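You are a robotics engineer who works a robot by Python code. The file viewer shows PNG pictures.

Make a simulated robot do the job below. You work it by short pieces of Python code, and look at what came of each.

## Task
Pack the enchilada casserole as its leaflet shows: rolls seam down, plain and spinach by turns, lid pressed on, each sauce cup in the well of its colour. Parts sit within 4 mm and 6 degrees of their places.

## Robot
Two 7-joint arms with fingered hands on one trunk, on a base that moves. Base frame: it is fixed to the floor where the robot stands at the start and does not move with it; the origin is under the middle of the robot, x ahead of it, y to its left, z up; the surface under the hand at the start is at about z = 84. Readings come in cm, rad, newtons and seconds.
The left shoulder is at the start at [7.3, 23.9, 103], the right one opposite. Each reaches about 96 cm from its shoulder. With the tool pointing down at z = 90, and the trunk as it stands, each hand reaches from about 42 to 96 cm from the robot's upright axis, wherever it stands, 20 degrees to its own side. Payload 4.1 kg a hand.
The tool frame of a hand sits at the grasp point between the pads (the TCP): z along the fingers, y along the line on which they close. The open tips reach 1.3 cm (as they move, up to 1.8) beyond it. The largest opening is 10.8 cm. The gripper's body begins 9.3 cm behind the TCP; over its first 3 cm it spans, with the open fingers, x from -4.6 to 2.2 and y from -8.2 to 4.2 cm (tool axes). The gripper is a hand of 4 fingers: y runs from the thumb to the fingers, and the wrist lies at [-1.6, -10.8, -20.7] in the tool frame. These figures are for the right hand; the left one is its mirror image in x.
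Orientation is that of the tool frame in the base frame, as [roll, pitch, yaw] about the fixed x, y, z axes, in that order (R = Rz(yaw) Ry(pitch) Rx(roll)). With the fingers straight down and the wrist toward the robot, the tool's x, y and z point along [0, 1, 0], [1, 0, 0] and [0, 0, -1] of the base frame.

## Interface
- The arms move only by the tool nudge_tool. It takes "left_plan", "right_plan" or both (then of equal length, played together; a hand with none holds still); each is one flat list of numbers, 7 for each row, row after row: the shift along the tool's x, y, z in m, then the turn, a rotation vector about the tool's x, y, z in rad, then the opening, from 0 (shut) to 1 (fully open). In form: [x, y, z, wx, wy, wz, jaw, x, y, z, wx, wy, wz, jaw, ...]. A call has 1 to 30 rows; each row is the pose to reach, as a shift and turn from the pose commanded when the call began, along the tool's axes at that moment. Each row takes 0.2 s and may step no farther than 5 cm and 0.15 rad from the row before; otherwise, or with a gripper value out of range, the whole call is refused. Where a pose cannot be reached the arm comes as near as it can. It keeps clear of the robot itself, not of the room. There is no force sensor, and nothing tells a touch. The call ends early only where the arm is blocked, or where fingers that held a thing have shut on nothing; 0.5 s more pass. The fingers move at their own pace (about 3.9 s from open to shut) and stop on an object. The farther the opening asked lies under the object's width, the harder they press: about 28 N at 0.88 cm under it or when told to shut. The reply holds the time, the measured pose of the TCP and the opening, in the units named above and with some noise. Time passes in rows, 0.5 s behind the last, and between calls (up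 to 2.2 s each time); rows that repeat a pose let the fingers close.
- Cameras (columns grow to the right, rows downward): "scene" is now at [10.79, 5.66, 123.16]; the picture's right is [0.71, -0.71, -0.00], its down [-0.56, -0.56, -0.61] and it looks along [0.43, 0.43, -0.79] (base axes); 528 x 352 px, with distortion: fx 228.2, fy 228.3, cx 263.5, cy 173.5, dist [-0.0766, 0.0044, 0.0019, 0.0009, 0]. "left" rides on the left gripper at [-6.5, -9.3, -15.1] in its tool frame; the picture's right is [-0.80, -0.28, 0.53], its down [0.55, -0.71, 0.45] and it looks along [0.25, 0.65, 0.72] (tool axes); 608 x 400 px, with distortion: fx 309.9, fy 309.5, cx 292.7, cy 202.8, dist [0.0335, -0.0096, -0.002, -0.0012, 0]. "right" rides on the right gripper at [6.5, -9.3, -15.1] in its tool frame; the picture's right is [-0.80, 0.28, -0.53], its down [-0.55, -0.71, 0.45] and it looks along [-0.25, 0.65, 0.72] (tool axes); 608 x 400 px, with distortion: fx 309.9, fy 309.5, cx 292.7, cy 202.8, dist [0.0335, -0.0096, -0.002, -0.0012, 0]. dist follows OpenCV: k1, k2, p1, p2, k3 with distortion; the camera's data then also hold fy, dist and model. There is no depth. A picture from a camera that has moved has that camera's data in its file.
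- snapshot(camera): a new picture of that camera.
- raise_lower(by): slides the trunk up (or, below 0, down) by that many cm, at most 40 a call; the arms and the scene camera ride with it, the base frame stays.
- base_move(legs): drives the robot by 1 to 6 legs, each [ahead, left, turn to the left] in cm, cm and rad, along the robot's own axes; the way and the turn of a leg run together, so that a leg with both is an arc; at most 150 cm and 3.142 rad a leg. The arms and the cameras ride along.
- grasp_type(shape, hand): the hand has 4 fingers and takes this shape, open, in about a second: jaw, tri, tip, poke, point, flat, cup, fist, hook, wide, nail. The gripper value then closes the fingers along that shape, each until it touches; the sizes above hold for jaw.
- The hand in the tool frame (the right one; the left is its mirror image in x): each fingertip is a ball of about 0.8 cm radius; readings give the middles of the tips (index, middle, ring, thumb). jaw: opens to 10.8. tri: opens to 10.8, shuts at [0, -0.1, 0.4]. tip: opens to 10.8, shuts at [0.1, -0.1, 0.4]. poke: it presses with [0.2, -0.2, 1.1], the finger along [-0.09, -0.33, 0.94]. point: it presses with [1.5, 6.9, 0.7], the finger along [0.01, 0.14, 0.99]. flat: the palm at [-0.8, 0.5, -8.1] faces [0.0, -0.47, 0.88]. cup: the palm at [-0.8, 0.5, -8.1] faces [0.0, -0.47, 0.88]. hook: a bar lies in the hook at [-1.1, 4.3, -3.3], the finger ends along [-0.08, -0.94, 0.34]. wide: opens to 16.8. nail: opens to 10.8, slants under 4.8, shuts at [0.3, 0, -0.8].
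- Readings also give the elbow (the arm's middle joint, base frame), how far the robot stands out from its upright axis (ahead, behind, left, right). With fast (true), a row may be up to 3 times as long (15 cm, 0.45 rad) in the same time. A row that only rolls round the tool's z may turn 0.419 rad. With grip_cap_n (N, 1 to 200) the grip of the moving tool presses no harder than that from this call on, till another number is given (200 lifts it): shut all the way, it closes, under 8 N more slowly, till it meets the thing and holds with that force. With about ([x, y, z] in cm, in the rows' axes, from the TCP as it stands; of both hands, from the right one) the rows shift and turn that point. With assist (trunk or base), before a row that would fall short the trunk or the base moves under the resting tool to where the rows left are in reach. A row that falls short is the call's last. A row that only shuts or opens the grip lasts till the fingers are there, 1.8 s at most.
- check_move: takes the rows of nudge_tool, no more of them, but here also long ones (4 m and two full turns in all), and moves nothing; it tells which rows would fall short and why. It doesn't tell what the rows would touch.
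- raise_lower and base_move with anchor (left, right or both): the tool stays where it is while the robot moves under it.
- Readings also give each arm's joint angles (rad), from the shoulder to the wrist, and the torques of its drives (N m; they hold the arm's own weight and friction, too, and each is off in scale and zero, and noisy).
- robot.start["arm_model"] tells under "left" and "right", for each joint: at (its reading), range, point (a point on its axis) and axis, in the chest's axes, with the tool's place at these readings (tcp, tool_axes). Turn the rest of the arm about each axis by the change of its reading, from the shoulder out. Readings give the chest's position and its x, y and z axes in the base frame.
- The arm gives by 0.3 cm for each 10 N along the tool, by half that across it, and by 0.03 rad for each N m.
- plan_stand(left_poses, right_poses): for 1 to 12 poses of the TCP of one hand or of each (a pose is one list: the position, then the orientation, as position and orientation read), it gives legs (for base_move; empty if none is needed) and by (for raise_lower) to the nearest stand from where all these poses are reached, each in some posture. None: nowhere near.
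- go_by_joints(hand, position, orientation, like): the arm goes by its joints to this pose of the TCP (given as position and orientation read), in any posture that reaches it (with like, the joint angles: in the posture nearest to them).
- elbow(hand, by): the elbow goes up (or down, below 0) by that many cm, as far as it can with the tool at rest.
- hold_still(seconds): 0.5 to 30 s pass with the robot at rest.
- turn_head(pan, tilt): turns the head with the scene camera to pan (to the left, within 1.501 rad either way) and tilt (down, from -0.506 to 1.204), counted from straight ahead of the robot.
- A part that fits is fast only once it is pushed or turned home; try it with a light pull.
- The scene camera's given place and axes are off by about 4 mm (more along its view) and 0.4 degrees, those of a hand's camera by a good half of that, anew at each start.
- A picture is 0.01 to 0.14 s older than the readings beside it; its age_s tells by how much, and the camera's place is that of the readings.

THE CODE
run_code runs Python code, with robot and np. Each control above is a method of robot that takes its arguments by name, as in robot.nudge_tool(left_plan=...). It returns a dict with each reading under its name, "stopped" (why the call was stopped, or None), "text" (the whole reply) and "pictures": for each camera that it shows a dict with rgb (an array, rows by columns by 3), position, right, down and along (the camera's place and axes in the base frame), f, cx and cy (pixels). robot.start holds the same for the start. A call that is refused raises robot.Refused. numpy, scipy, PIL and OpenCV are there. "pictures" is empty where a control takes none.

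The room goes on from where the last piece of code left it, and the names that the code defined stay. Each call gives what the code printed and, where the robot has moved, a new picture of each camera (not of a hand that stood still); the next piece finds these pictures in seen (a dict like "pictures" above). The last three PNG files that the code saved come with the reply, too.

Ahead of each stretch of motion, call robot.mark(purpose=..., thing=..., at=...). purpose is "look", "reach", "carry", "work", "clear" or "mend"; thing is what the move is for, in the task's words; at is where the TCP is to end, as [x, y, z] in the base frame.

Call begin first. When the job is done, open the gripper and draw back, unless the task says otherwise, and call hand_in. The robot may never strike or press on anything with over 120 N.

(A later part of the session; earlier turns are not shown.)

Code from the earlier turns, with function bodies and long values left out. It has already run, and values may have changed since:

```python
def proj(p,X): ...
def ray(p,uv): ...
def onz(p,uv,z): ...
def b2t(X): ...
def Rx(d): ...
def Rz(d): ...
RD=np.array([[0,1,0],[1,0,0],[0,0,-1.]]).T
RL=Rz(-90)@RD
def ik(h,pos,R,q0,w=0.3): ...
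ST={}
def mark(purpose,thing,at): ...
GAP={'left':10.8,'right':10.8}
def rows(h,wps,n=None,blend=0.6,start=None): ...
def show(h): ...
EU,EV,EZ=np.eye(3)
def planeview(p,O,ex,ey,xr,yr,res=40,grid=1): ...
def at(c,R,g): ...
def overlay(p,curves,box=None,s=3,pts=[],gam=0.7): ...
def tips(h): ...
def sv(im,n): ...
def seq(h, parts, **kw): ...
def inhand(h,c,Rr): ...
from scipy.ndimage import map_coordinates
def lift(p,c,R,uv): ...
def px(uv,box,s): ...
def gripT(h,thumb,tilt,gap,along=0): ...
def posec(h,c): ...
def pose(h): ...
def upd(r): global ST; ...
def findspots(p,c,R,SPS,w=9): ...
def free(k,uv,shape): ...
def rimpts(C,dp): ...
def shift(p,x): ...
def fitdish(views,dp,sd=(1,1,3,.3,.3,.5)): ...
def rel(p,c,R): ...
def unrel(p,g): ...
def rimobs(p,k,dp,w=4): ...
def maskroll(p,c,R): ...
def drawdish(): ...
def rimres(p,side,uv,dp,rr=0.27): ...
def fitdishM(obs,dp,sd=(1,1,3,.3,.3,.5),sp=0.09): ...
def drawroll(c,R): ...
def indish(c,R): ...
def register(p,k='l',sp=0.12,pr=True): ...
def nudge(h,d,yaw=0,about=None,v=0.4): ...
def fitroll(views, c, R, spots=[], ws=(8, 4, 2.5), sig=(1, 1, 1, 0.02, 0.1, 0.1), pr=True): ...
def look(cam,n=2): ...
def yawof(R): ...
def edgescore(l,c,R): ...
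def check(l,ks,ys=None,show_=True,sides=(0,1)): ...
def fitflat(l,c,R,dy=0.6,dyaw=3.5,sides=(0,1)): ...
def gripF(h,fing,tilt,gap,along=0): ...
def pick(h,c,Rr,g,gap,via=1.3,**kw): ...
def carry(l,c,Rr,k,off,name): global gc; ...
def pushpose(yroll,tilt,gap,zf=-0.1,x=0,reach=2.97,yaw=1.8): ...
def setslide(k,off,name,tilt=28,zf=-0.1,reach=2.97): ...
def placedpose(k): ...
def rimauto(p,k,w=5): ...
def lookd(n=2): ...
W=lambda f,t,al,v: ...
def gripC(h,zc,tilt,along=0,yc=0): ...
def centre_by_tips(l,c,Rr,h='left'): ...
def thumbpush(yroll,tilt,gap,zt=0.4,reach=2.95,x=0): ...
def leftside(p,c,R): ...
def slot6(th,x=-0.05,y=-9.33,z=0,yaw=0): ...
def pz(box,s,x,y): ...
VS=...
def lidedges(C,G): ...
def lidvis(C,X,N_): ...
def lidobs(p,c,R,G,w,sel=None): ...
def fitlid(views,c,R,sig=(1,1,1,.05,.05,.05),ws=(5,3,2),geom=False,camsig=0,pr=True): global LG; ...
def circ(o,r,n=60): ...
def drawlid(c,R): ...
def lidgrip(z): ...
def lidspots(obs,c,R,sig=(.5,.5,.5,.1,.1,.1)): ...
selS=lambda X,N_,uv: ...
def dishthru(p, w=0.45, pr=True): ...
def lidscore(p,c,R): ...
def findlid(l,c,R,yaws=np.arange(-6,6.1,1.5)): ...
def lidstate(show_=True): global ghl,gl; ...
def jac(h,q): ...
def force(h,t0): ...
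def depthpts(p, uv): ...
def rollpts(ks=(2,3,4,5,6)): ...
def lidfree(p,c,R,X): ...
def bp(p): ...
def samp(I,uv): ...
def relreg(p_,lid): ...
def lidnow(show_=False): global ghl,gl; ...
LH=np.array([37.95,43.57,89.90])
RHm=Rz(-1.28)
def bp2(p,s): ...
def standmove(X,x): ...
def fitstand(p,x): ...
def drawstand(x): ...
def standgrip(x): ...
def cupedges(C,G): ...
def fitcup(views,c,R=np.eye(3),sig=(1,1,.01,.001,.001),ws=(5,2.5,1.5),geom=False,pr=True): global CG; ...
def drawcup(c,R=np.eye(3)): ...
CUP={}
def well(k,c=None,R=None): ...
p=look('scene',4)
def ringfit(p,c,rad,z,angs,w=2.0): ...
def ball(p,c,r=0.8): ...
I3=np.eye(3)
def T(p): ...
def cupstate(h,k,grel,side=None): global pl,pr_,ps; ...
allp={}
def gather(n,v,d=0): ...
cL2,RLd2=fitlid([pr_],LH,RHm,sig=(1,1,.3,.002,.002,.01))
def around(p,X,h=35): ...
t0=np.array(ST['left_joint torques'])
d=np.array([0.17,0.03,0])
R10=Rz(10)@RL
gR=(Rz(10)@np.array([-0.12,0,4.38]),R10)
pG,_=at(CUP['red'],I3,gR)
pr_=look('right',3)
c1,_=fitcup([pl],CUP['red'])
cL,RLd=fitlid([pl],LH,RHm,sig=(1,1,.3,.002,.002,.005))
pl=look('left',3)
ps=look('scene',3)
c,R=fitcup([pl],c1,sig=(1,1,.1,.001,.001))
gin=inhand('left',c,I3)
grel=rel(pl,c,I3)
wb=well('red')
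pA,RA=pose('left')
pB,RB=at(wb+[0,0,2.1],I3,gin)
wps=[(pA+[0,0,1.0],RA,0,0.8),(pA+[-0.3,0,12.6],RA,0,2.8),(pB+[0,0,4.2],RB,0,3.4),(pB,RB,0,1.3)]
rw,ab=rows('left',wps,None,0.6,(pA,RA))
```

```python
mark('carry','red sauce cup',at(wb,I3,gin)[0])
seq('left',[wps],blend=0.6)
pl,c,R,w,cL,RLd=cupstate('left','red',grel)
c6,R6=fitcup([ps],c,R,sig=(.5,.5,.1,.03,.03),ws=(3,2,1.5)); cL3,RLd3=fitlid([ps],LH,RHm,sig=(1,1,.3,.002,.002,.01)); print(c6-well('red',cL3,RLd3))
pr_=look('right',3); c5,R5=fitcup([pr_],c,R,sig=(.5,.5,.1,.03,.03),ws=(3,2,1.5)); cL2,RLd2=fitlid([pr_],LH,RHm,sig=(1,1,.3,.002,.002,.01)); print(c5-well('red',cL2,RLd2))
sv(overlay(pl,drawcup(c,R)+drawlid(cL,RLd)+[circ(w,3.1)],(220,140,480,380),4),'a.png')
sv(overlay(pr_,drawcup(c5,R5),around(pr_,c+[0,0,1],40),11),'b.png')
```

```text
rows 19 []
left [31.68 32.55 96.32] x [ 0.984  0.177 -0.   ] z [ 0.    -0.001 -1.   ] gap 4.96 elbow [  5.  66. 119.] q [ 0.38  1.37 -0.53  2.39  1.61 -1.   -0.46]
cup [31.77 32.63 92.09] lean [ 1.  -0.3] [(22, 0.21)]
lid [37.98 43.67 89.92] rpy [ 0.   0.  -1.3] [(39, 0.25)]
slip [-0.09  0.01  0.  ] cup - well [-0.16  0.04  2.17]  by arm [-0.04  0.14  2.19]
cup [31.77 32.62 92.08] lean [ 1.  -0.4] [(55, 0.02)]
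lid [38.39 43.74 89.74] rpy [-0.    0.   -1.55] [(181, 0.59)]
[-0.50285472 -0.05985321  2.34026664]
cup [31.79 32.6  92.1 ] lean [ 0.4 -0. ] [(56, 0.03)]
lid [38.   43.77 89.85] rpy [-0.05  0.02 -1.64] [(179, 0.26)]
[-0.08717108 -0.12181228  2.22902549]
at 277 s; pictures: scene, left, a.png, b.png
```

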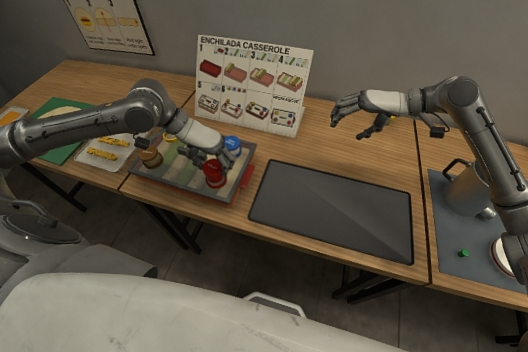

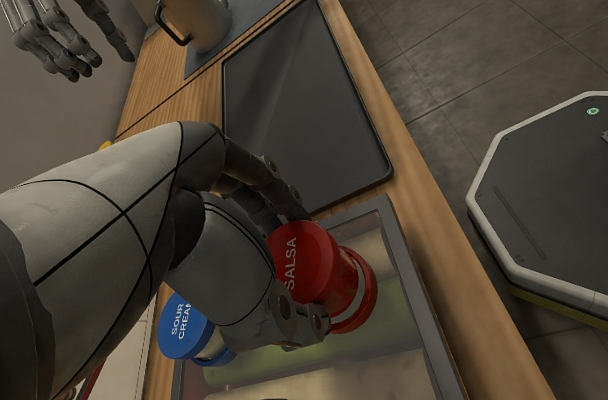

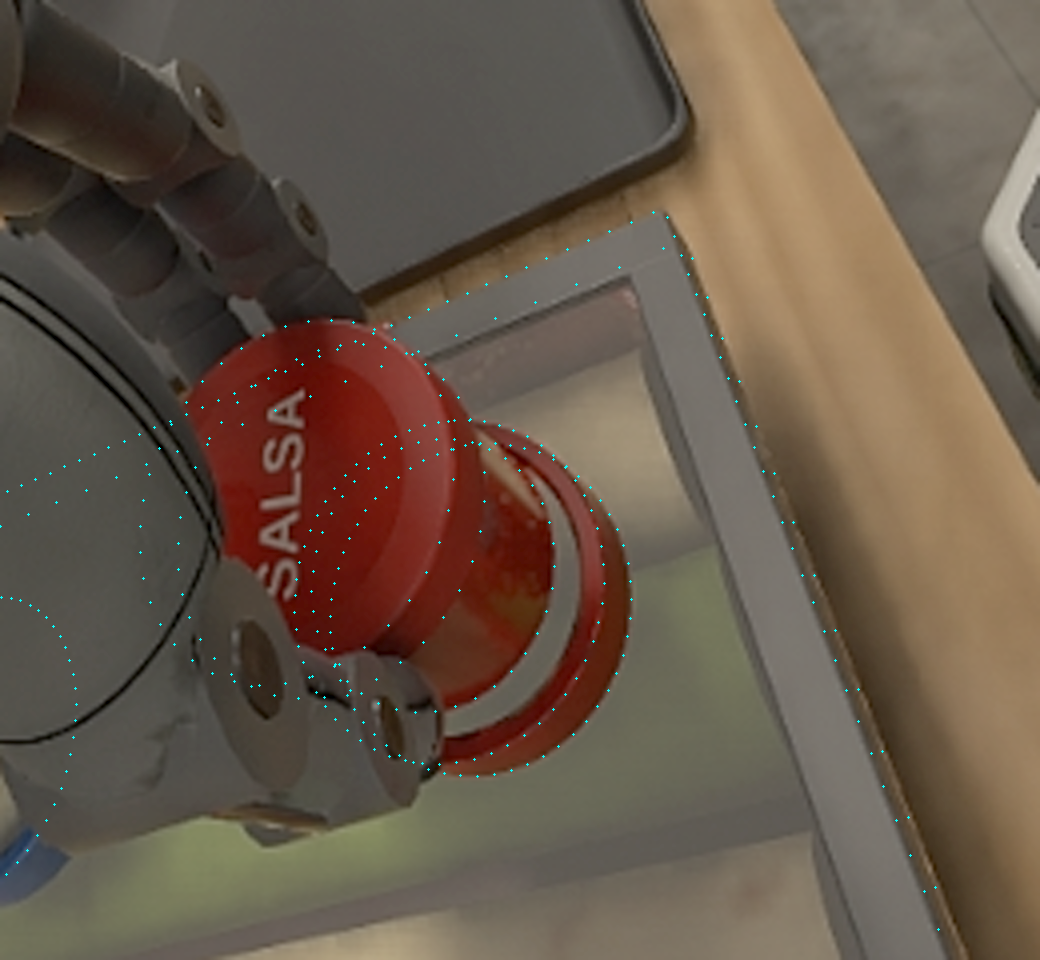

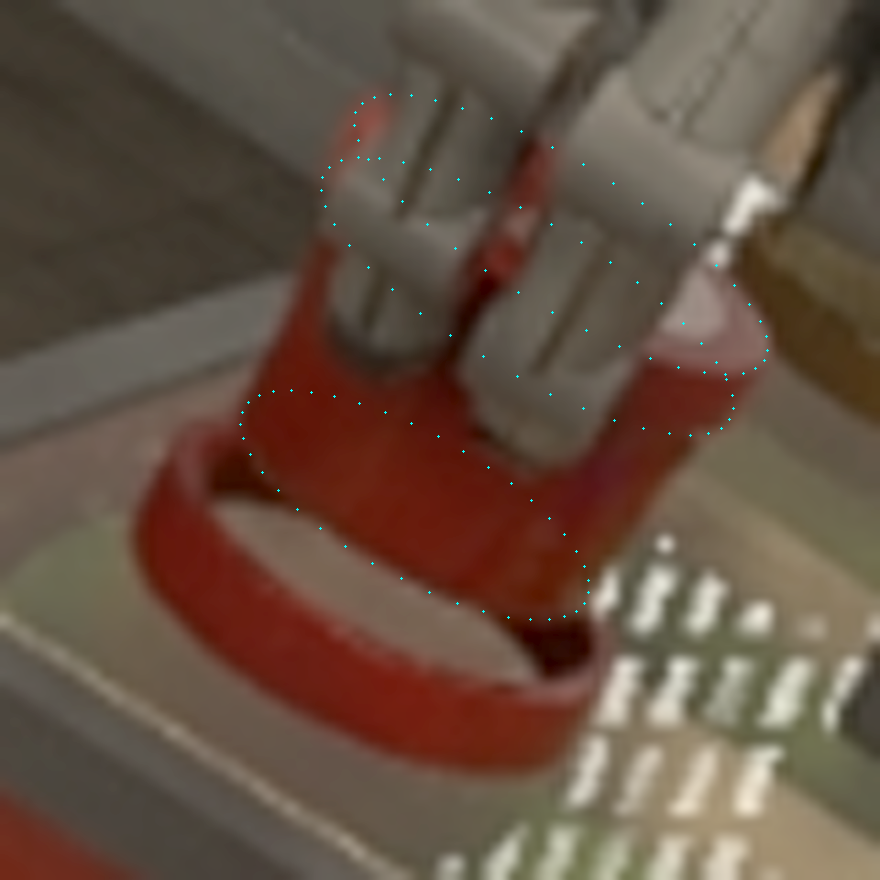

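```python
t0=np.array(ST['left_joint torques'])
pA,RA=pose('left'); d=np.array([0.15,-0.01,0])
seq('left',[[(pA+d+[0,0,-0.35],RA,0,0.35),(pA+d+[0,0,-2.45],RA,0,0.5)]],blend=0.2)
force('left',t0)
pl,c,R,w,cL,RLd=cupstate('left','red',grel); pr_=look('right',3)
sv(overlay(pl,drawcup(c,R),(220,180,420,380),4),'a.png')
sv(overlay(pr_,drawcup(well('red',cL2,RLd2)),around(pr_,c+[0,0,2],40),11),'b.png')
print(ST['robot x, y, heading'],ST['stands out'],ST['chest position'],ST['trunk travel left (down, up)'])
print([ (j['range']) for j in robot.start['arm_model']['right']['joints']] if 'joints' in robot.start['arm_model']['right'] else robot.start['arm_model']['right'])
```

```text
rows 6 []
left [31.91 32.38 94.11] x [0.984 0.177 0.002] z [ 0.002  0.002 -1.   ] gap 4.99 elbow [  5.  66. 117.] q [ 0.36  1.34 -0.56  2.37  1.55 -0.98 -0.48]
force by hand [ 1.  -1.4 -6.3] res [ 0.6 -0.1 -0.5 -0.   0.  -0.5  0.1]
cup [32.   32.52 89.93] lean [ 0.2 -0.3] [(19, 0.29)]
lid [38.02 43.59 89.98] rpy [ 0.   -0.01 -1.31] [(34, 0.25)]
slip [-0.01 -0.04  0.  ] cup - well [ 0.04  0.   -0.05]  by arm [0.12 0.07 0.03]
[-13.14, 0.79, 0.408] [67.5, 28.9, 67.7, 52.2] [-12.89, 0.89, 125.94] [-76.6, 17.4]
{'at': [1.60134, 0.39375, -0.67666, 1.58022, 0.91281, -2.01725, 1.16221], 'range': [[-1.15192, 2.96706], [-0.40143, 2.56563], [-2.56563, 2.56563], [0.03491, 2.51327], [-2.86234, 2.86234], [-2.00713, 2.00713], [-3.00197, 3.00197]], 'point': [[6.64, -16.8, 0.02], [8.8, -23.5, 2.15], [20.23, -24.42, 2.84], [47.0, -23.98, 6.23], [50.39, -15.49, 12.38], [55.67, 0.45, 28.65], [59.0, 0.46, 24.28]], 'axis': [[-0.001, -0.956, 0.2934], [0.0339, -0.2933, -0.9554], [0.9949, -0.0807, 0.06], [-0.095, -0.5591, 0.8236], [0.0234, 0.8259, 0.5633], [0.7293, -0.3995, 0.5554], [0.6066, 0.0023, -0.795]], 'slides': [False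, False, False, False, False, False, False], 'tcp': [66.61, 2.13, 8.03], 'tool_axes': [[0.0005, 1.0, 0.0032], [1.0, -0.0005, 0.006], [0.006, 0.0032, -1.0]]}
at 279 s; pictures: scene, left, a.png, b.png
```

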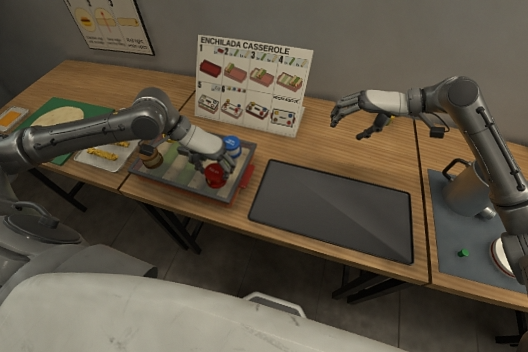

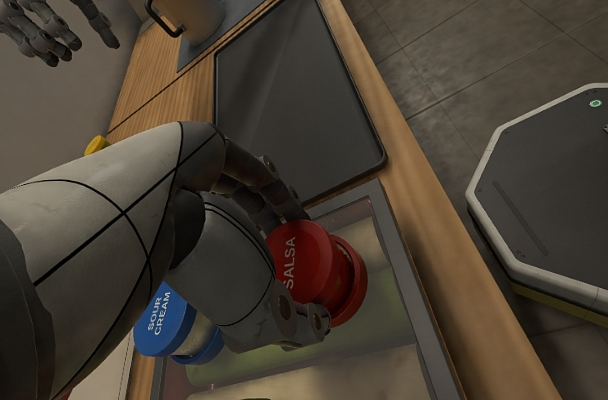

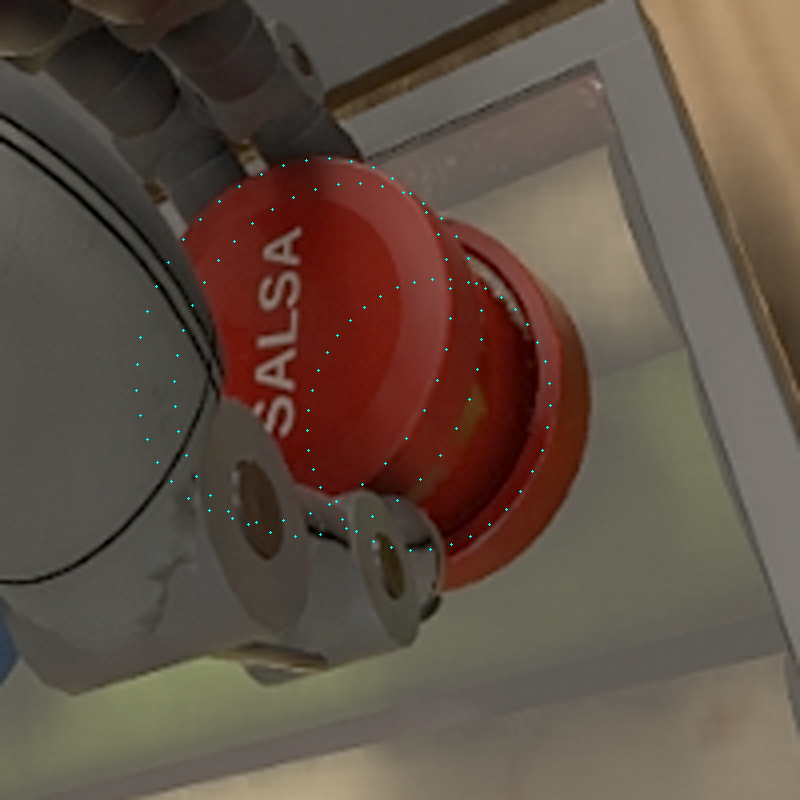

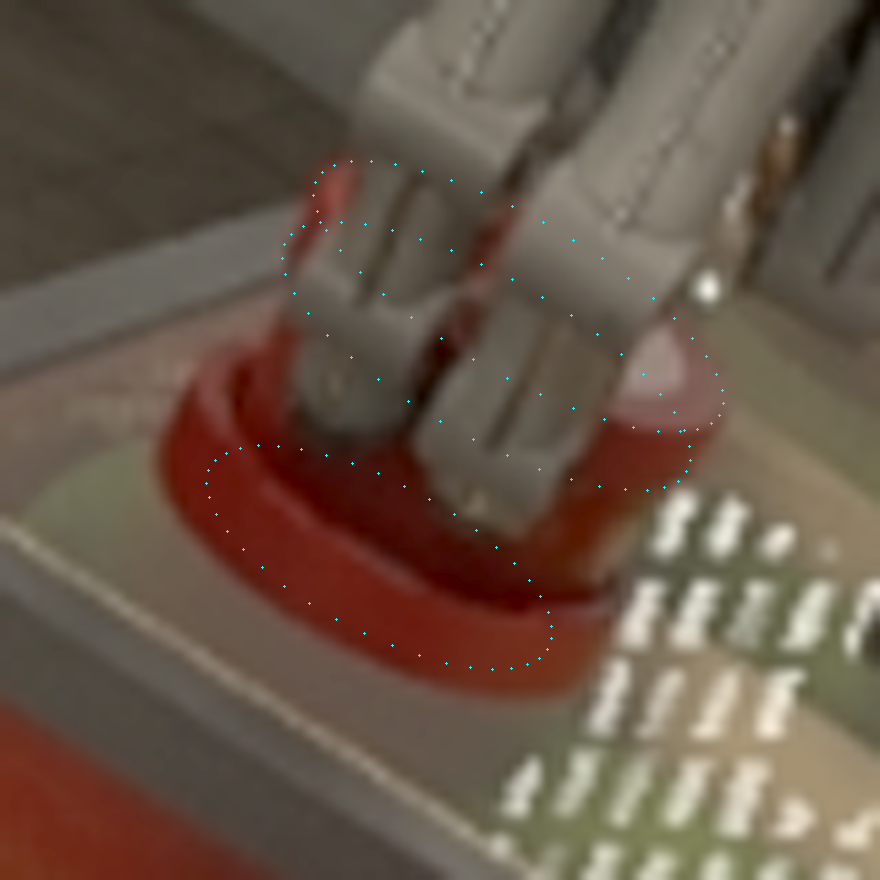

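```python
q0=np.array(ST['right_joint angles']); ch=b2t(ST['chest position']); print(ch)
for du,dv,th in [(10,19,0),(10,14,0),(9,10,0),(9,6,0),(8,4,10),(7,0,15),(6,0,25)]:
    c_=ch+[du,dv,0]; Rb=Rz(th+0.4); s=f'{du},{dv},{th}: '
    for nm,P_,yaws in [('pick',CUP['yellow']+[0,0,4.35],(0,20,40)),('place',well('yellow')+[0,0,4.35],(50,70,90))]:
        s+='\n   '+nm
        for yw in yaws:
            q,e,m,el=ik('right',Rb.T@(P_-c_),Rb.T@Rz(yw)@RD,q0); s+=f' | {yw}: e{e:.1f} m{m:.2f} q4 {q[3]:.2f} q2 {q[1]:.2f} q6 {q[5]:.2f}'
    print(s)
ps=look('scene',3)
print(onz(ps,np.array([[198,252],[60,205],[415,268],[390,300],[360,285]],float),0))
sv(overlay(ps,[],(0,0,528,352),2),'a.png')
print(onz(pl,np.array([[497,126],[466,197],[510,260],[584,93],[608,300]],float),30))
```

```text
[-11.51755686   5.85577357 125.94      ]
10,19,0: 
   pick | 0: e0.0 m0.90 q4 0.93 q2 0.77 q6 -0.82 | 20: e0.0 m0.67 q4 0.70 q2 0.69 q6 -0.90 | 40: e1.6 m0.33 q4 0.37 q2 0.64 q6 -1.02
   place | 50: e0.0 m0.46 q4 1.71 q2 0.06 q6 -1.10 | 70: e0.0 m0.50 q4 1.69 q2 0.10 q6 -0.93 | 90: e0.0 m0.50 q4 1.62 q2 0.10 q6 -0.82
10,14,0: 
   pick | 0: e0.0 m1.00 q4 1.03 q2 0.75 q6 -0.84 | 20: e0.0 m0.85 q4 0.89 q2 0.71 q6 -0.87 | 40: e0.3 m0.34 q4 0.38 q2 0.58 q6 -1.01
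   place | 50: e0.0 m0.34 q4 1.54 q2 -0.07 q6 -1.04 | 70: e0.0 m0.38 q4 1.52 q2 -0.03 q6 -0.86 | 90: e0.0 m0.38 q4 1.45 q2 -0.02 q6 -0.76
9,10,0: 
   pick | 0: e0.0 m0.98 q4 1.02 q2 0.70 q6 -0.86 | 20: e0.0 m0.86 q4 0.89 q2 0.66 q6 -0.86 | 40: e0.1 m0.36 q4 0.39 q2 0.54 q6 -0.98
   place | 50: e0.0 m0.23 q4 1.35 q2 -0.17 q6 -0.96 | 70: e0.0 m0.27 q4 1.33 q2 -0.13 q6 -0.79 | 90: e0.0 m0.26 q4 1.24 q2 -0.14 q6 -0.73
9,6,0: 
   pick | 0: e0.0 m1.02 q4 1.05 q2 0.66 q6 -0.88 | 20: e0.0 m0.93 q4 0.96 q2 0.65 q6 -0.85 | 40: e0.0 m0.61 q4 0.65 q2 0.55 q6 -0.98
   place | 50: e0.0 m0.11 q4 1.16 q2 -0.29 q6 -0.89 | 70: e0.0 m0.15 q4 1.14 q2 -0.25 q6 -0.73 | 90: e0.0 m0.12 q4 1.01 q2 -0.28 q6 -0.72
8,4,10: 
   pick | 0: e0.0 m1.08 q4 1.24 q2 0.87 q6 -0.93 | 20: e0.0 m1.14 q4 1.18 q2 0.89 q6 -0.82 | 40: e0.0 m0.95 q4 0.99 q2 0.81 q6 -0.96
   place | 50: e0.0 m0.27 q4 1.23 q2 -0.13 q6 -0.98 | 70: e0.0 m0.31 q4 1.22 q2 -0.09 q6 -0.81 | 90: e0.0 m0.30 q4 1.12 q2 -0.10 q6 -0.74
7,0,15: 
   pick | 0: e0.0 m1.05 q4 1.29 q2 0.92 q6 -0.96 | 20: e0.0 m1.17 q4 1.25 q2 0.95 q6 -0.83 | 40: e0.0 m1.06 q4 1.09 q2 0.89 q6 -0.92
   place | 50: e0.0 m0.26 q4 1.09 q2 -0.14 q6 -0.95 | 70: e0.0 m0.30 q4 1.09 q2 -0.10 q6 -0.79 | 90: e0.0 m0.29 q4 0.97 q2 -0.12 q6 -0.75
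6,0,25: 
   pick | 0: e0.0 m1.10 q4 1.40 q2 1.14 q6 -0.91 | 20: e0.0 m1.16 q4 1.35 q2 1.14 q6 -0.80 | 40: e0.0 m1.11 q4 1.21 q2 1.08 q6 -0.90
   place | 50: e0.0 m0.50 q4 1.30 q2 0.10 q6 -1.08 | 70: e0.0 m0.55 q4 1.30 q2 0.15 q6 -0.92 | 90: e0.0 m0.55 q4 1.23 q2 0.15 q6 -0.82
[[ 27.91001395  60.69293723   0.        ]
 [ 25.20483434 179.12010555   0.        ]
 [ 57.38219752 -73.37842286   0.        ]
 [ 34.40400375 -57.97941614   0.        ]
 [ 38.04918477 -39.98695624   0.        ]]
[[  0.32525153 -16.79554733  30.        ]
 [ 15.1873468   -0.94798521  30.        ]
 [ 14.26146698  17.01647577  30.        ]
 [-17.48135564 -14.59654962  30.        ]
 [  4.26989039  28.88402621  30.        ]]
at 279 s; pictures: a.png
```

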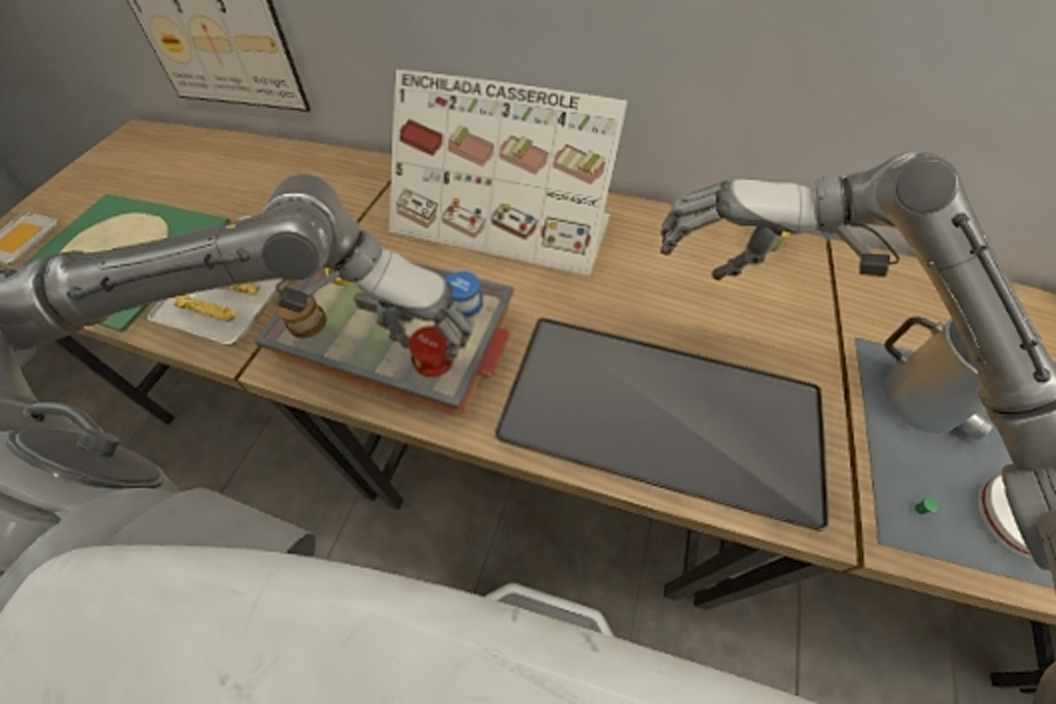

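```python
sc=[(n_,v_) for n_,v_ in allp.values() if v_['k']=='s']
seenpos=[]
for n_,v_ in sc:
    if all(np.linalg.norm(v_['position']-q_)>2 for q_ in seenpos): seenpos.append(v_['position']); print(n_,np.round(v_['position'],1),np.round(v_['along'],2))
print(onz(ps,np.array([[330,100],[365,107],[410,117],[460,127],[500,135],[180,75],[100,62]],float),83.75))
sv(planeview(ps,(0,0,83.75),-EV,EU,(-10,45),(70,95),20,grid=5),'a.png')
sv(overlay(ps,[],(50,0,170,70),9),'b.png')
```

```text
VS[s0] [ 12.1   0.8 123.2] [ 0.57  0.23 -0.79]
p [  0.6   8.1 145.9] [ 0.55  0.17 -0.82]
[[ 88.65305891   4.82757121  83.75      ]
 [ 88.67240433 -10.35630606  83.75      ]
 [ 88.39641914 -29.36933247  83.75      ]
 [ 89.42576978 -50.5722471   83.75      ]
 [ 90.77844969 -68.26924924  83.75      ]
 [ 87.73695587  78.89038221  83.75      ]
 [ 89.43984717 133.20375345  83.75      ]]
at 279 s; pictures: a.png, b.png
```

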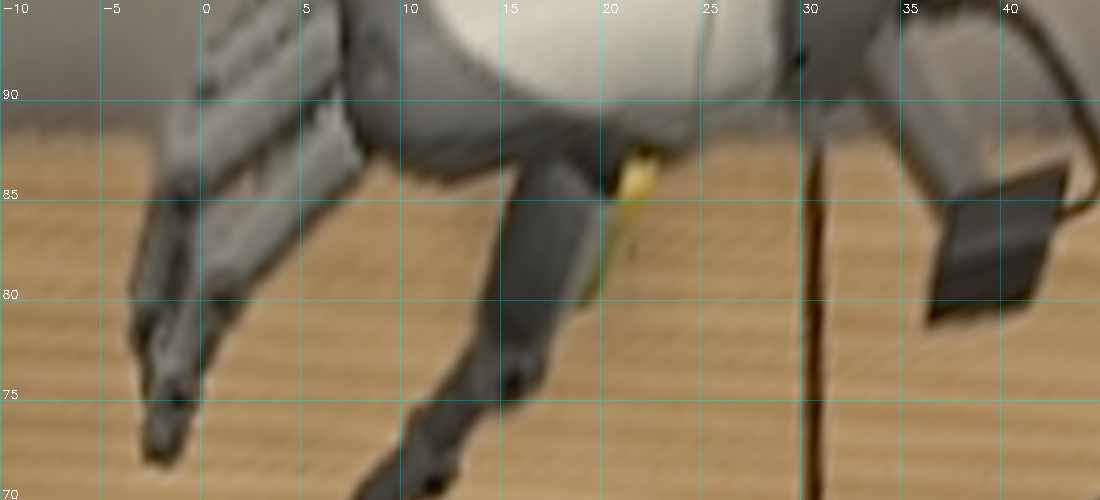

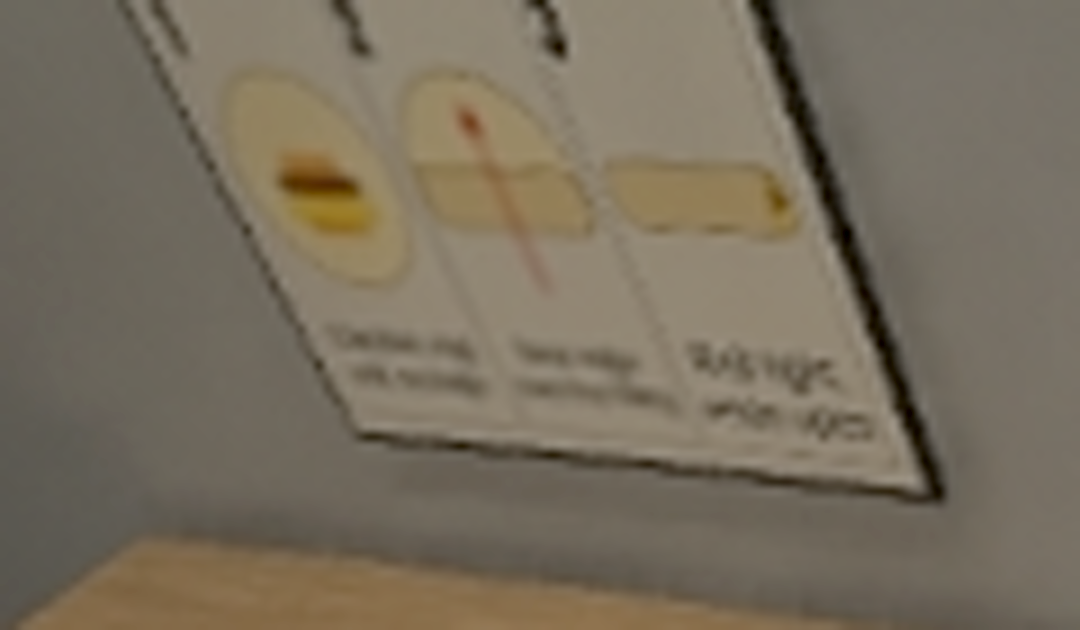

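```python
s0_=VS['s0']
def wallview(p,u_): return planeview(p,(u_,0,0),-EV,EZ,(-130,-75),(84,125),8,grid=500)
best=[]
for u_ in np.arange(84,100,1.0):
    d_=ray(ps,[[92,46],[152,53],[135,5],[70,5]]); X_=ps['position']+d_*((u_-ps['position'][0])/d_[:,0])[:,None]
    a_,b_=np.meshgrid(np.linspace(-.05,1.05,60),np.linspace(-.1,1,60)); a_=a_.ravel()[:,None]; b_=b_.ravel()[:,None]
    G_=(1-b_)*((1-a_)*X_[0]+a_*X_[1])+b_*((1-a_)*X_[3]+a_*X_[2])
    val=[]
    for q_ in (ps,s0_):
        uv_=proj(q_,G_); val.append(map_coordinates(q_['rgb'].mean(2),[uv_[:,1],uv_[:,0]],order=1,cval=np.nan))
    m_=~np.isnan(val[0]+val[1]); print(u_,m_.sum(),round(np.corrcoef(val[0][m_],val[1][m_])[0,1],3) if m_.sum()>50 else None)
sv(overlay(s0_,[],(0,0,528,352),2),'a.png')
sv(planeview(p,(0,0,83.75),-EV,EU,(0,40),(72,95),25,grid=2),'b.png')
```

```text
84.0 1167 -0.063
85.0 1214 0.058
86.0 1245 0.224
87.0 1280 0.391
88.0 1328 0.515
89.0 1344 0.568
90.0 1391 0.507
91.0 1408 0.409
92.0 1452 0.285
93.0 1470 0.19
94.0 1512 0.112
95.0 1530 0.078
96.0 1572 0.051
97.0 1587 0.046
98.0 1630 0.034
99.0 1643 0.029
at 279 s; pictures: a.png, b.png
```

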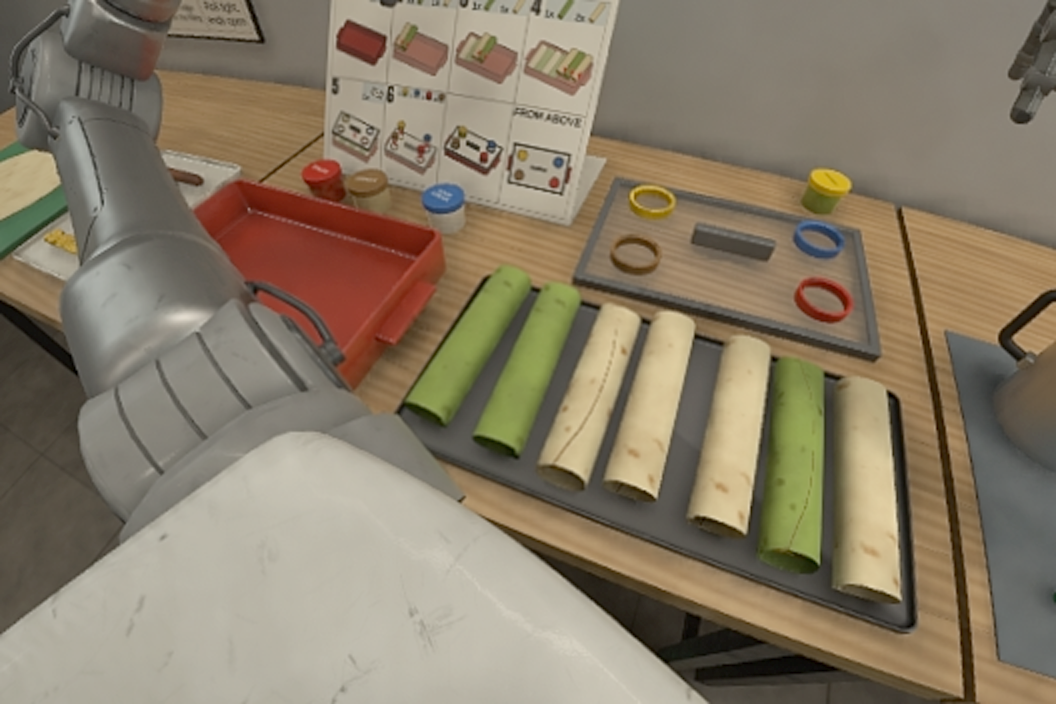

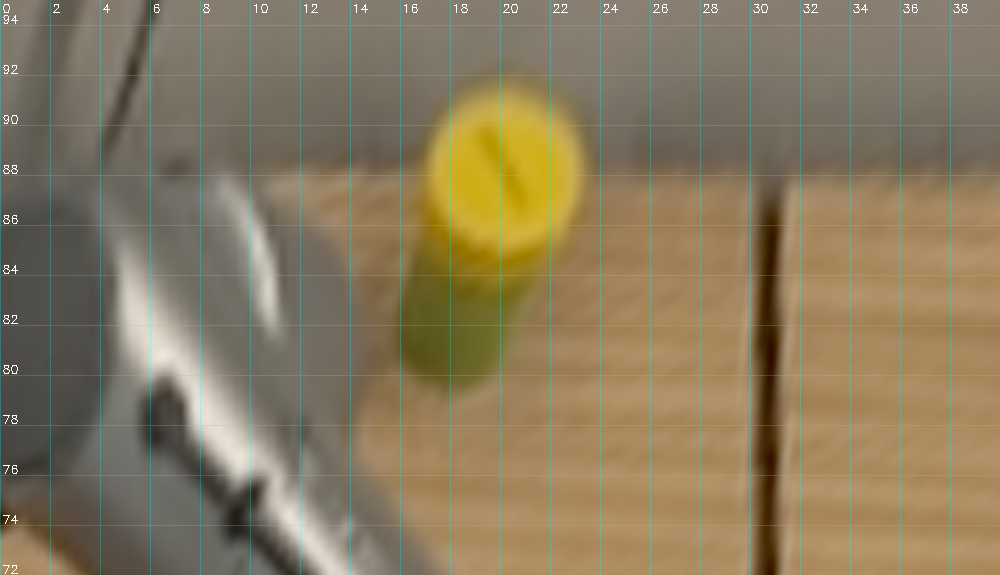

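```python
for du,dv,th in [(10,9,12),(9,7,15),(10,6,17)]:
    c_=ch+[du,dv,0]; Rb=Rz(th+0.4); s=f'{du},{dv},{th}: '
    for nm,P_,yaws in [('pick',CUP['yellow']+[0,0,4.35],(45,55)),('mid',np.array([52,10,102.]),(50,)),('place',well('yellow')+[0,0,4.35],(50,65))]:
        s+='\n   '+nm
        for yw in yaws:
            q,e,m,el=ik('right',Rb.T@(P_-c_),Rb.T@Rz(yw)@RD,q0); s+=f' | {yw}: e{e:.1f} m{m:.2f} q4 {q[3]:.2f} q2 {q[1]:.2f} q6 {q[5]:.2f} el {np.round(Rb@el+c_)}'
    print(s)
```

```text
10,9,12: 
   pick | 45: e0.0 m0.98 q4 1.02 q2 0.91 q6 -1.03 el [ 41. -27. 112.] | 55: e0.0 m0.81 q4 0.85 q2 0.87 q6 -1.14 el [ 43. -25. 113.]
   mid | 50: e0.0 m0.06 q4 2.45 q2 1.22 q6 -1.07 el [ 39. -33. 122.]
   place | 50: e0.0 m0.44 q4 1.54 q2 0.04 q6 -1.11 el [ 45.  12. 120.] | 65: e0.0 m0.48 q4 1.54 q2 0.08 q6 -0.98 el [ 46.  10. 119.]
9,7,15: 
   pick | 45: e0.0 m1.00 q4 1.06 q2 0.95 q6 -1.01 el [ 41. -28. 112.] | 55: e0.0 m0.86 q4 0.90 q2 0.91 q6 -1.13 el [ 43. -26. 113.]
   mid | 50: e0.0 m0.07 q4 2.45 q2 1.23 q6 -1.08 el [ 41. -33. 122.]
   place | 50: e0.0 m0.46 q4 1.49 q2 0.06 q6 -1.11 el [ 44.  12. 120.] | 65: e0.0 m0.50 q4 1.49 q2 0.09 q6 -0.97 el [ 45.  10. 119.]
10,6,17: 
   pick | 45: e0.0 m1.03 q4 1.18 q2 1.02 q6 -0.98 el [ 41. -31. 112.] | 55: e0.0 m0.92 q4 1.05 q2 0.98 q6 -1.09 el [ 43. -29. 112.]
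   mid | 50: e0.0 m0.02 q4 2.49 q2 1.26 q6 -1.09 el [ 43. -33. 123.]
   place | 50: e0.0 m0.47 q4 1.50 q2 0.07 q6 -1.13 el [ 46.  12. 120.] | 65: e0.0 m0.51 q4 1.50 q2 0.11 q6 -0.99 el [ 46.  11. 119.]
at 279 s; pictures: none, as the robot has not moved
```

```python
pA,RA=pose('left')
pPark=np.array([43,57.5,105.5]); RPark=Rz(8)@Rx(-20)@RL
mark('clear','red sauce cup',pPark)
seq('left',[6.8,[(pA+[0,0,7.5],RA,6.9,2.2),(pPark,RPark,7.5,3.8)]],blend=0.6)
R45=Rz(45)@RD; gY=(R45@np.array([0.12,0,0])+[0,0,4.38],R45)
pG,_=at(CUP['yellow'],I3,gY)
mark('reach','yellow sauce cup',pG)
upd(robot.grasp_type(shape='tri',hand='right')); GAP['right']=ST['right_finger_gap']
wr=[((70.5,-12.5,98.5),R45,6.9,3.8)]
seq('right',[wr],check=True)
pr_=look('right',3); ps=look('scene',3); pl=look('left',3)
cL2,RLd2=fitlid([pr_],LH,RHm,sig=(1,1,.3,.002,.002,.01))
sv(overlay(pr_,sum([drawcup(well(k,cL2,RLd2)) for k in ('red','blue','brown')],[]),(80,60,300,240),5),'a.png')
sB4=ps
```

```text
rows 13 []
left [ 42.85  57.34 105.21] x [ 0.991  0.135 -0.001] z [ 0.046 -0.347 -0.937] gap 7.39 elbow [  9.  66. 121.] q [ 0.52  1.33 -0.23  1.29  2.32 -1.63 -1.37]
9 every row is in reach
right fingertips at the last pose, as now bent (base frame): [[71.4, 22.0, 98.0], [73.1, 21.3, 98.0], [72.2, 14.2, 103.9], [68.4, 10.1, 98.2]]
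lid [37.97 43.69 89.9 ] rpy [-0.04  0.03 -1.49] [(182, 0.25)]
at 284 s; pictures: scene, right, left, a.png
```

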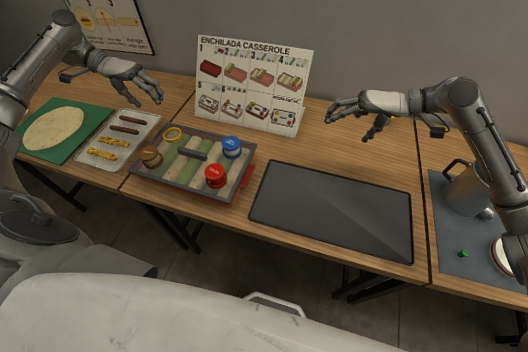

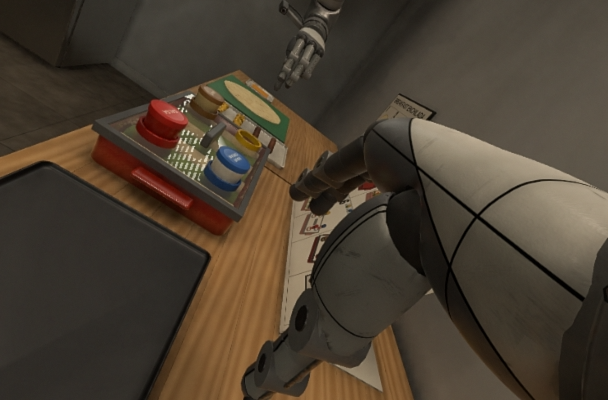

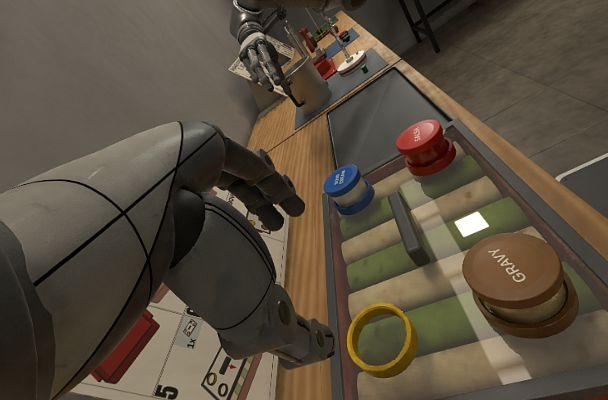

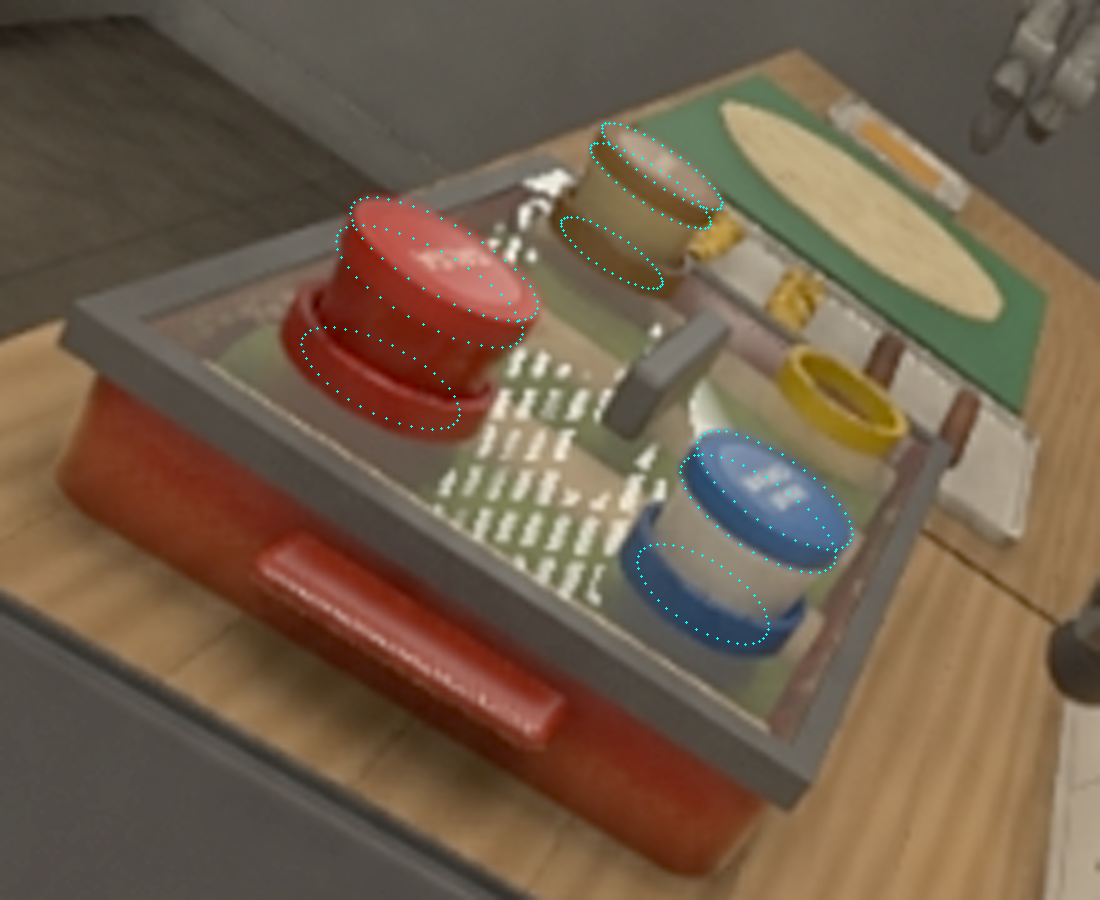

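```python
lB4=pl; rB4=pr_
seq('right',[wr])
r=upd(robot.base_move(legs=[[10.9,7.85,0.21]],anchor='right'))
print(r['text'].split('\n')[0]); print(b2t(ST['chest position']),ST['robot x, y, heading']); show('left'); show('right')
pr_=look('right',3); ps=look('scene',3); pl=look('left',3)
cy1,_=fitcup([pr_],CUP['yellow'],ws=(8,4,2,1.5)); cy2,_=fitcup([ps],CUP['yellow'],ws=(8,4,2,1.5))
cL,RLd=fitlid([pl],LH,RHm,sig=(1,1,.3,.002,.002,.02)); cL3,RLd3=fitlid([ps],LH,RHm,sig=(1,1,.3,.002,.002,.02))
sv(overlay(pr_,drawcup(cy1),(0,0,608,400),2),'a.png'); sv(overlay(ps,drawcup(cy2)+drawlid(cL3,RLd3),(0,0,528,352),2),'b.png')
```

```text
rows 9 []
right [ 70.54 -12.42  98.49] x [-0.709  0.705 -0.003] z [ 0.005  0.    -1.   ] gap 6.99 elbow [ 31. -31. 115.] q [ 1.08  0.61 -0.71  1.16  1.22 -1.13 -0.23]
time_s: 289.8
[ -1.69064125  14.98154639 125.93      ] [-7.75, 12.66, 0.617]
left [ 40.79  76.54 105.22] x [ 0.941  0.339 -0.003] z [ 0.114 -0.326 -0.938] gap 7.39 elbow [  6.  77. 120.] q [ 0.52  1.33 -0.23  1.29  2.32 -1.63 -1.36]
right [ 70.5  -12.3   98.58] x [-0.708  0.706  0.002] z [ 0.003  0.005 -1.   ] gap 6.99 elbow [ 33. -36. 115.] q [ 0.52  1.18 -0.42  1.79  1.33 -1.08 -0.06]
cup [ 81.63 -18.11  83.75] lean [0. 0.] [(0, 0)]
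cup [ 81.79 -18.15  83.75] lean [ 0. -0.] [(59, 0.0)]
lid [38.18 43.45 89.78] rpy [-0.02 -0.03 -1.42] [(183, 0.25)]
lid [38.17 43.67 89.86] rpy [ 0.02  0.01 -1.27] [(191, 0.25)]
at 290 s; pictures: scene, right, left, a.png, b.png
```

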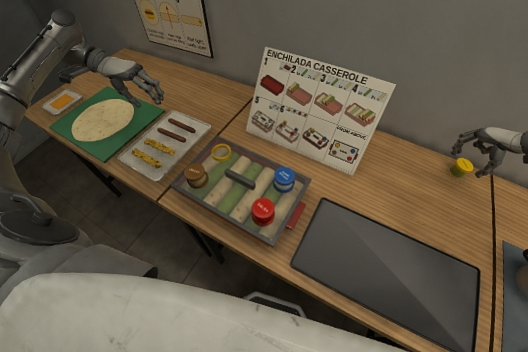

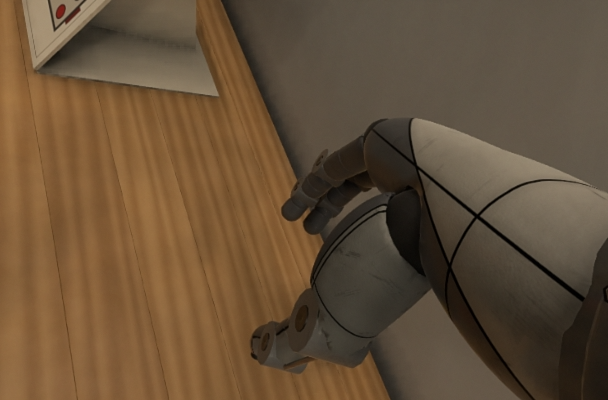

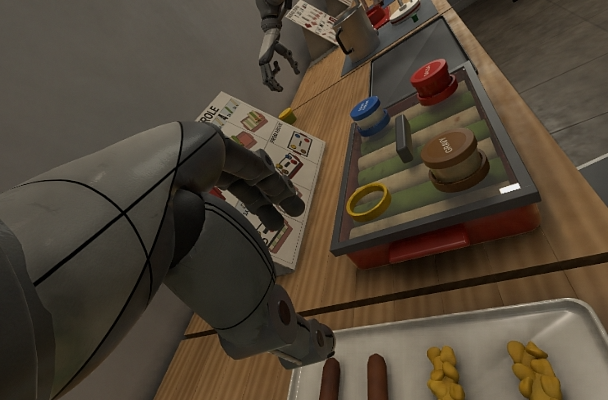

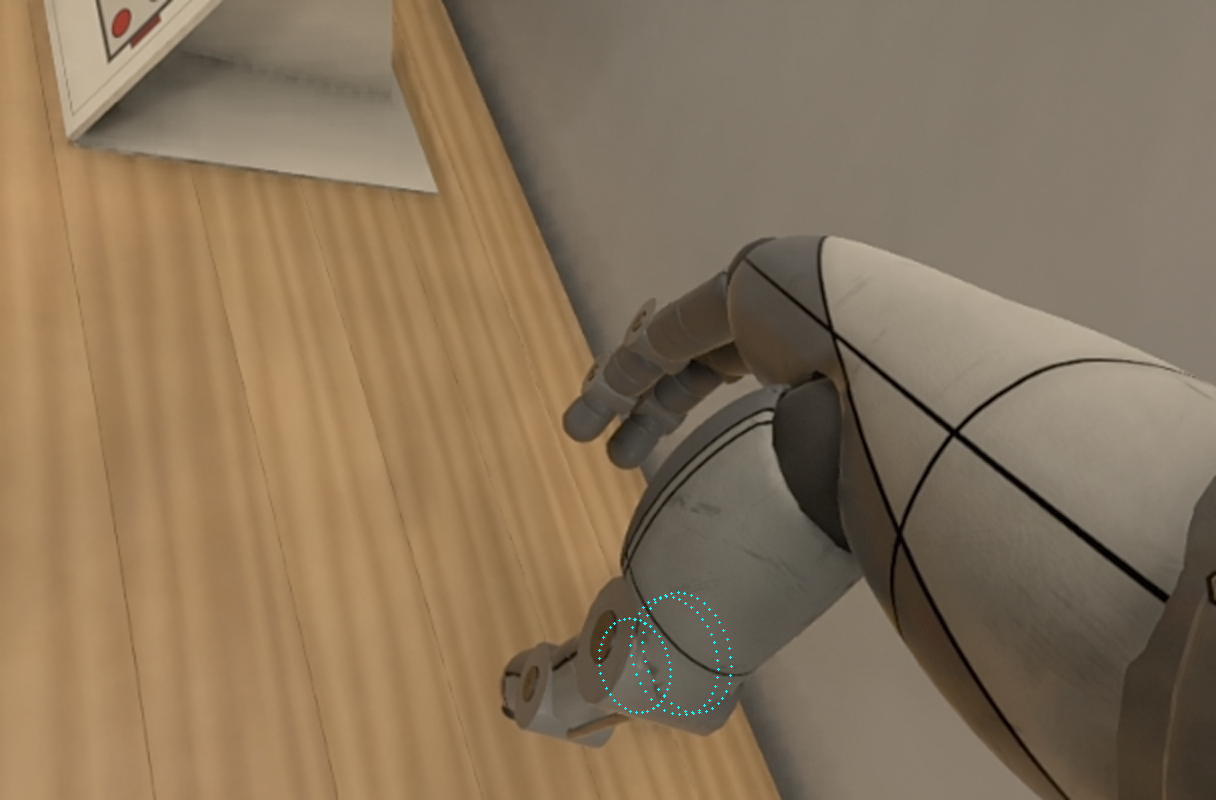

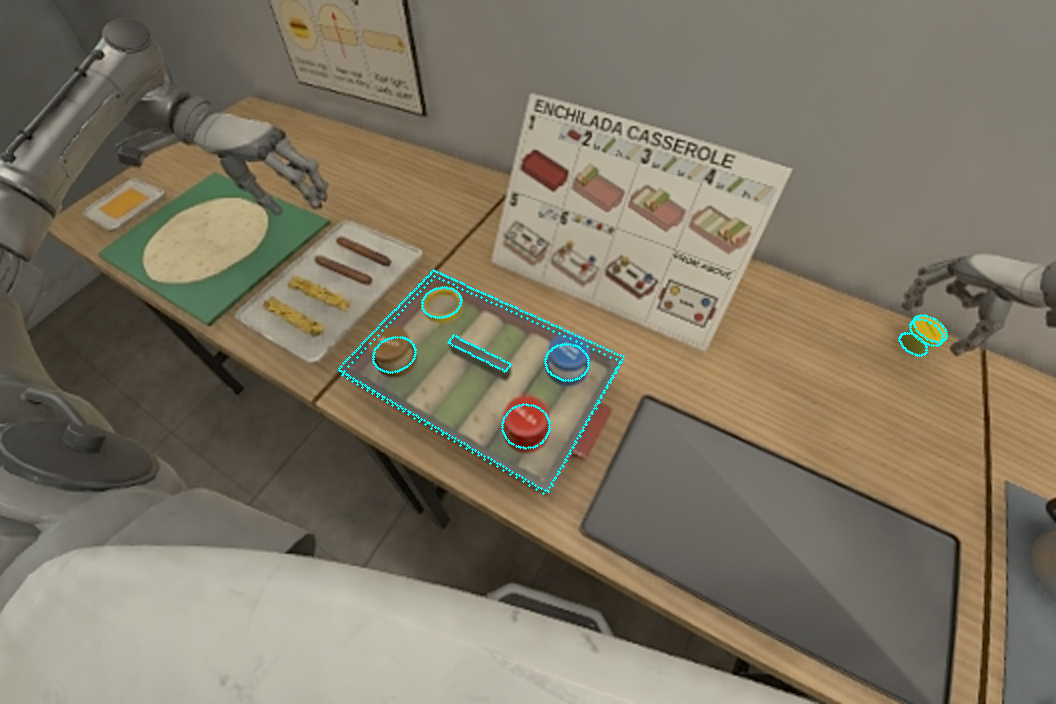

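```python
print(onz(pr_,np.array([[221,0],[296,178],[390,398]],float),83.75))
pG,_=at((CUP['yellow']+cy2)/2,I3,gY)
mark('reach','yellow sauce cup',pG)
seq('right',[[(pG+[-0.8,0.3,6.0],R45,6.9,3.2),(pG+[-0.2,0,3.6],R45,6.9,1.4)]],blend=0.7)
pr_=look('right',3); ps=look('scene',3); pl=look('left',3)
c1,_=fitcup([pr_],CUP['yellow'],ws=(8,4,2,1.5))
print(pose('right')[0]-pG, tips('right')-c1)
sv(overlay(pr_,drawcup(c1),(150,100,450,400),3),'a.png'); sv(overlay(pl,drawcup(c1),around(pl,c1+[0,0,5],45),10),'b.png')
```

```text
[[ 88.03526712  36.49470962  83.75      ]
 [ 87.83352657   1.13191467  83.75      ]
 [ 87.81260525 -27.8148814   83.75      ]]
rows 8 []
right [ 81.56 -18.02  91.7 ] x [-0.709  0.705  0.004] z [ 0.001  0.007 -1.   ] gap 6.99 elbow [ 40. -28. 114.] q [ 0.77  0.96 -0.49  1.1   1.44 -1.08 -0.56]
cup [ 81.61 -18.2   83.75] lean [0. 0.] [(36, 0.27)]
[-0.07902557 -0.04531744  3.4910147 ] [[ 2.30330941  3.71548125  7.44217967]
 [ 3.6202153   2.40200657  7.41887445]
 [ 1.37091526 -2.29016629 13.73221455]
 [-2.75119935 -3.15018268  7.50926164]]
at 292 s; pictures: scene, right, a.png, b.png
```

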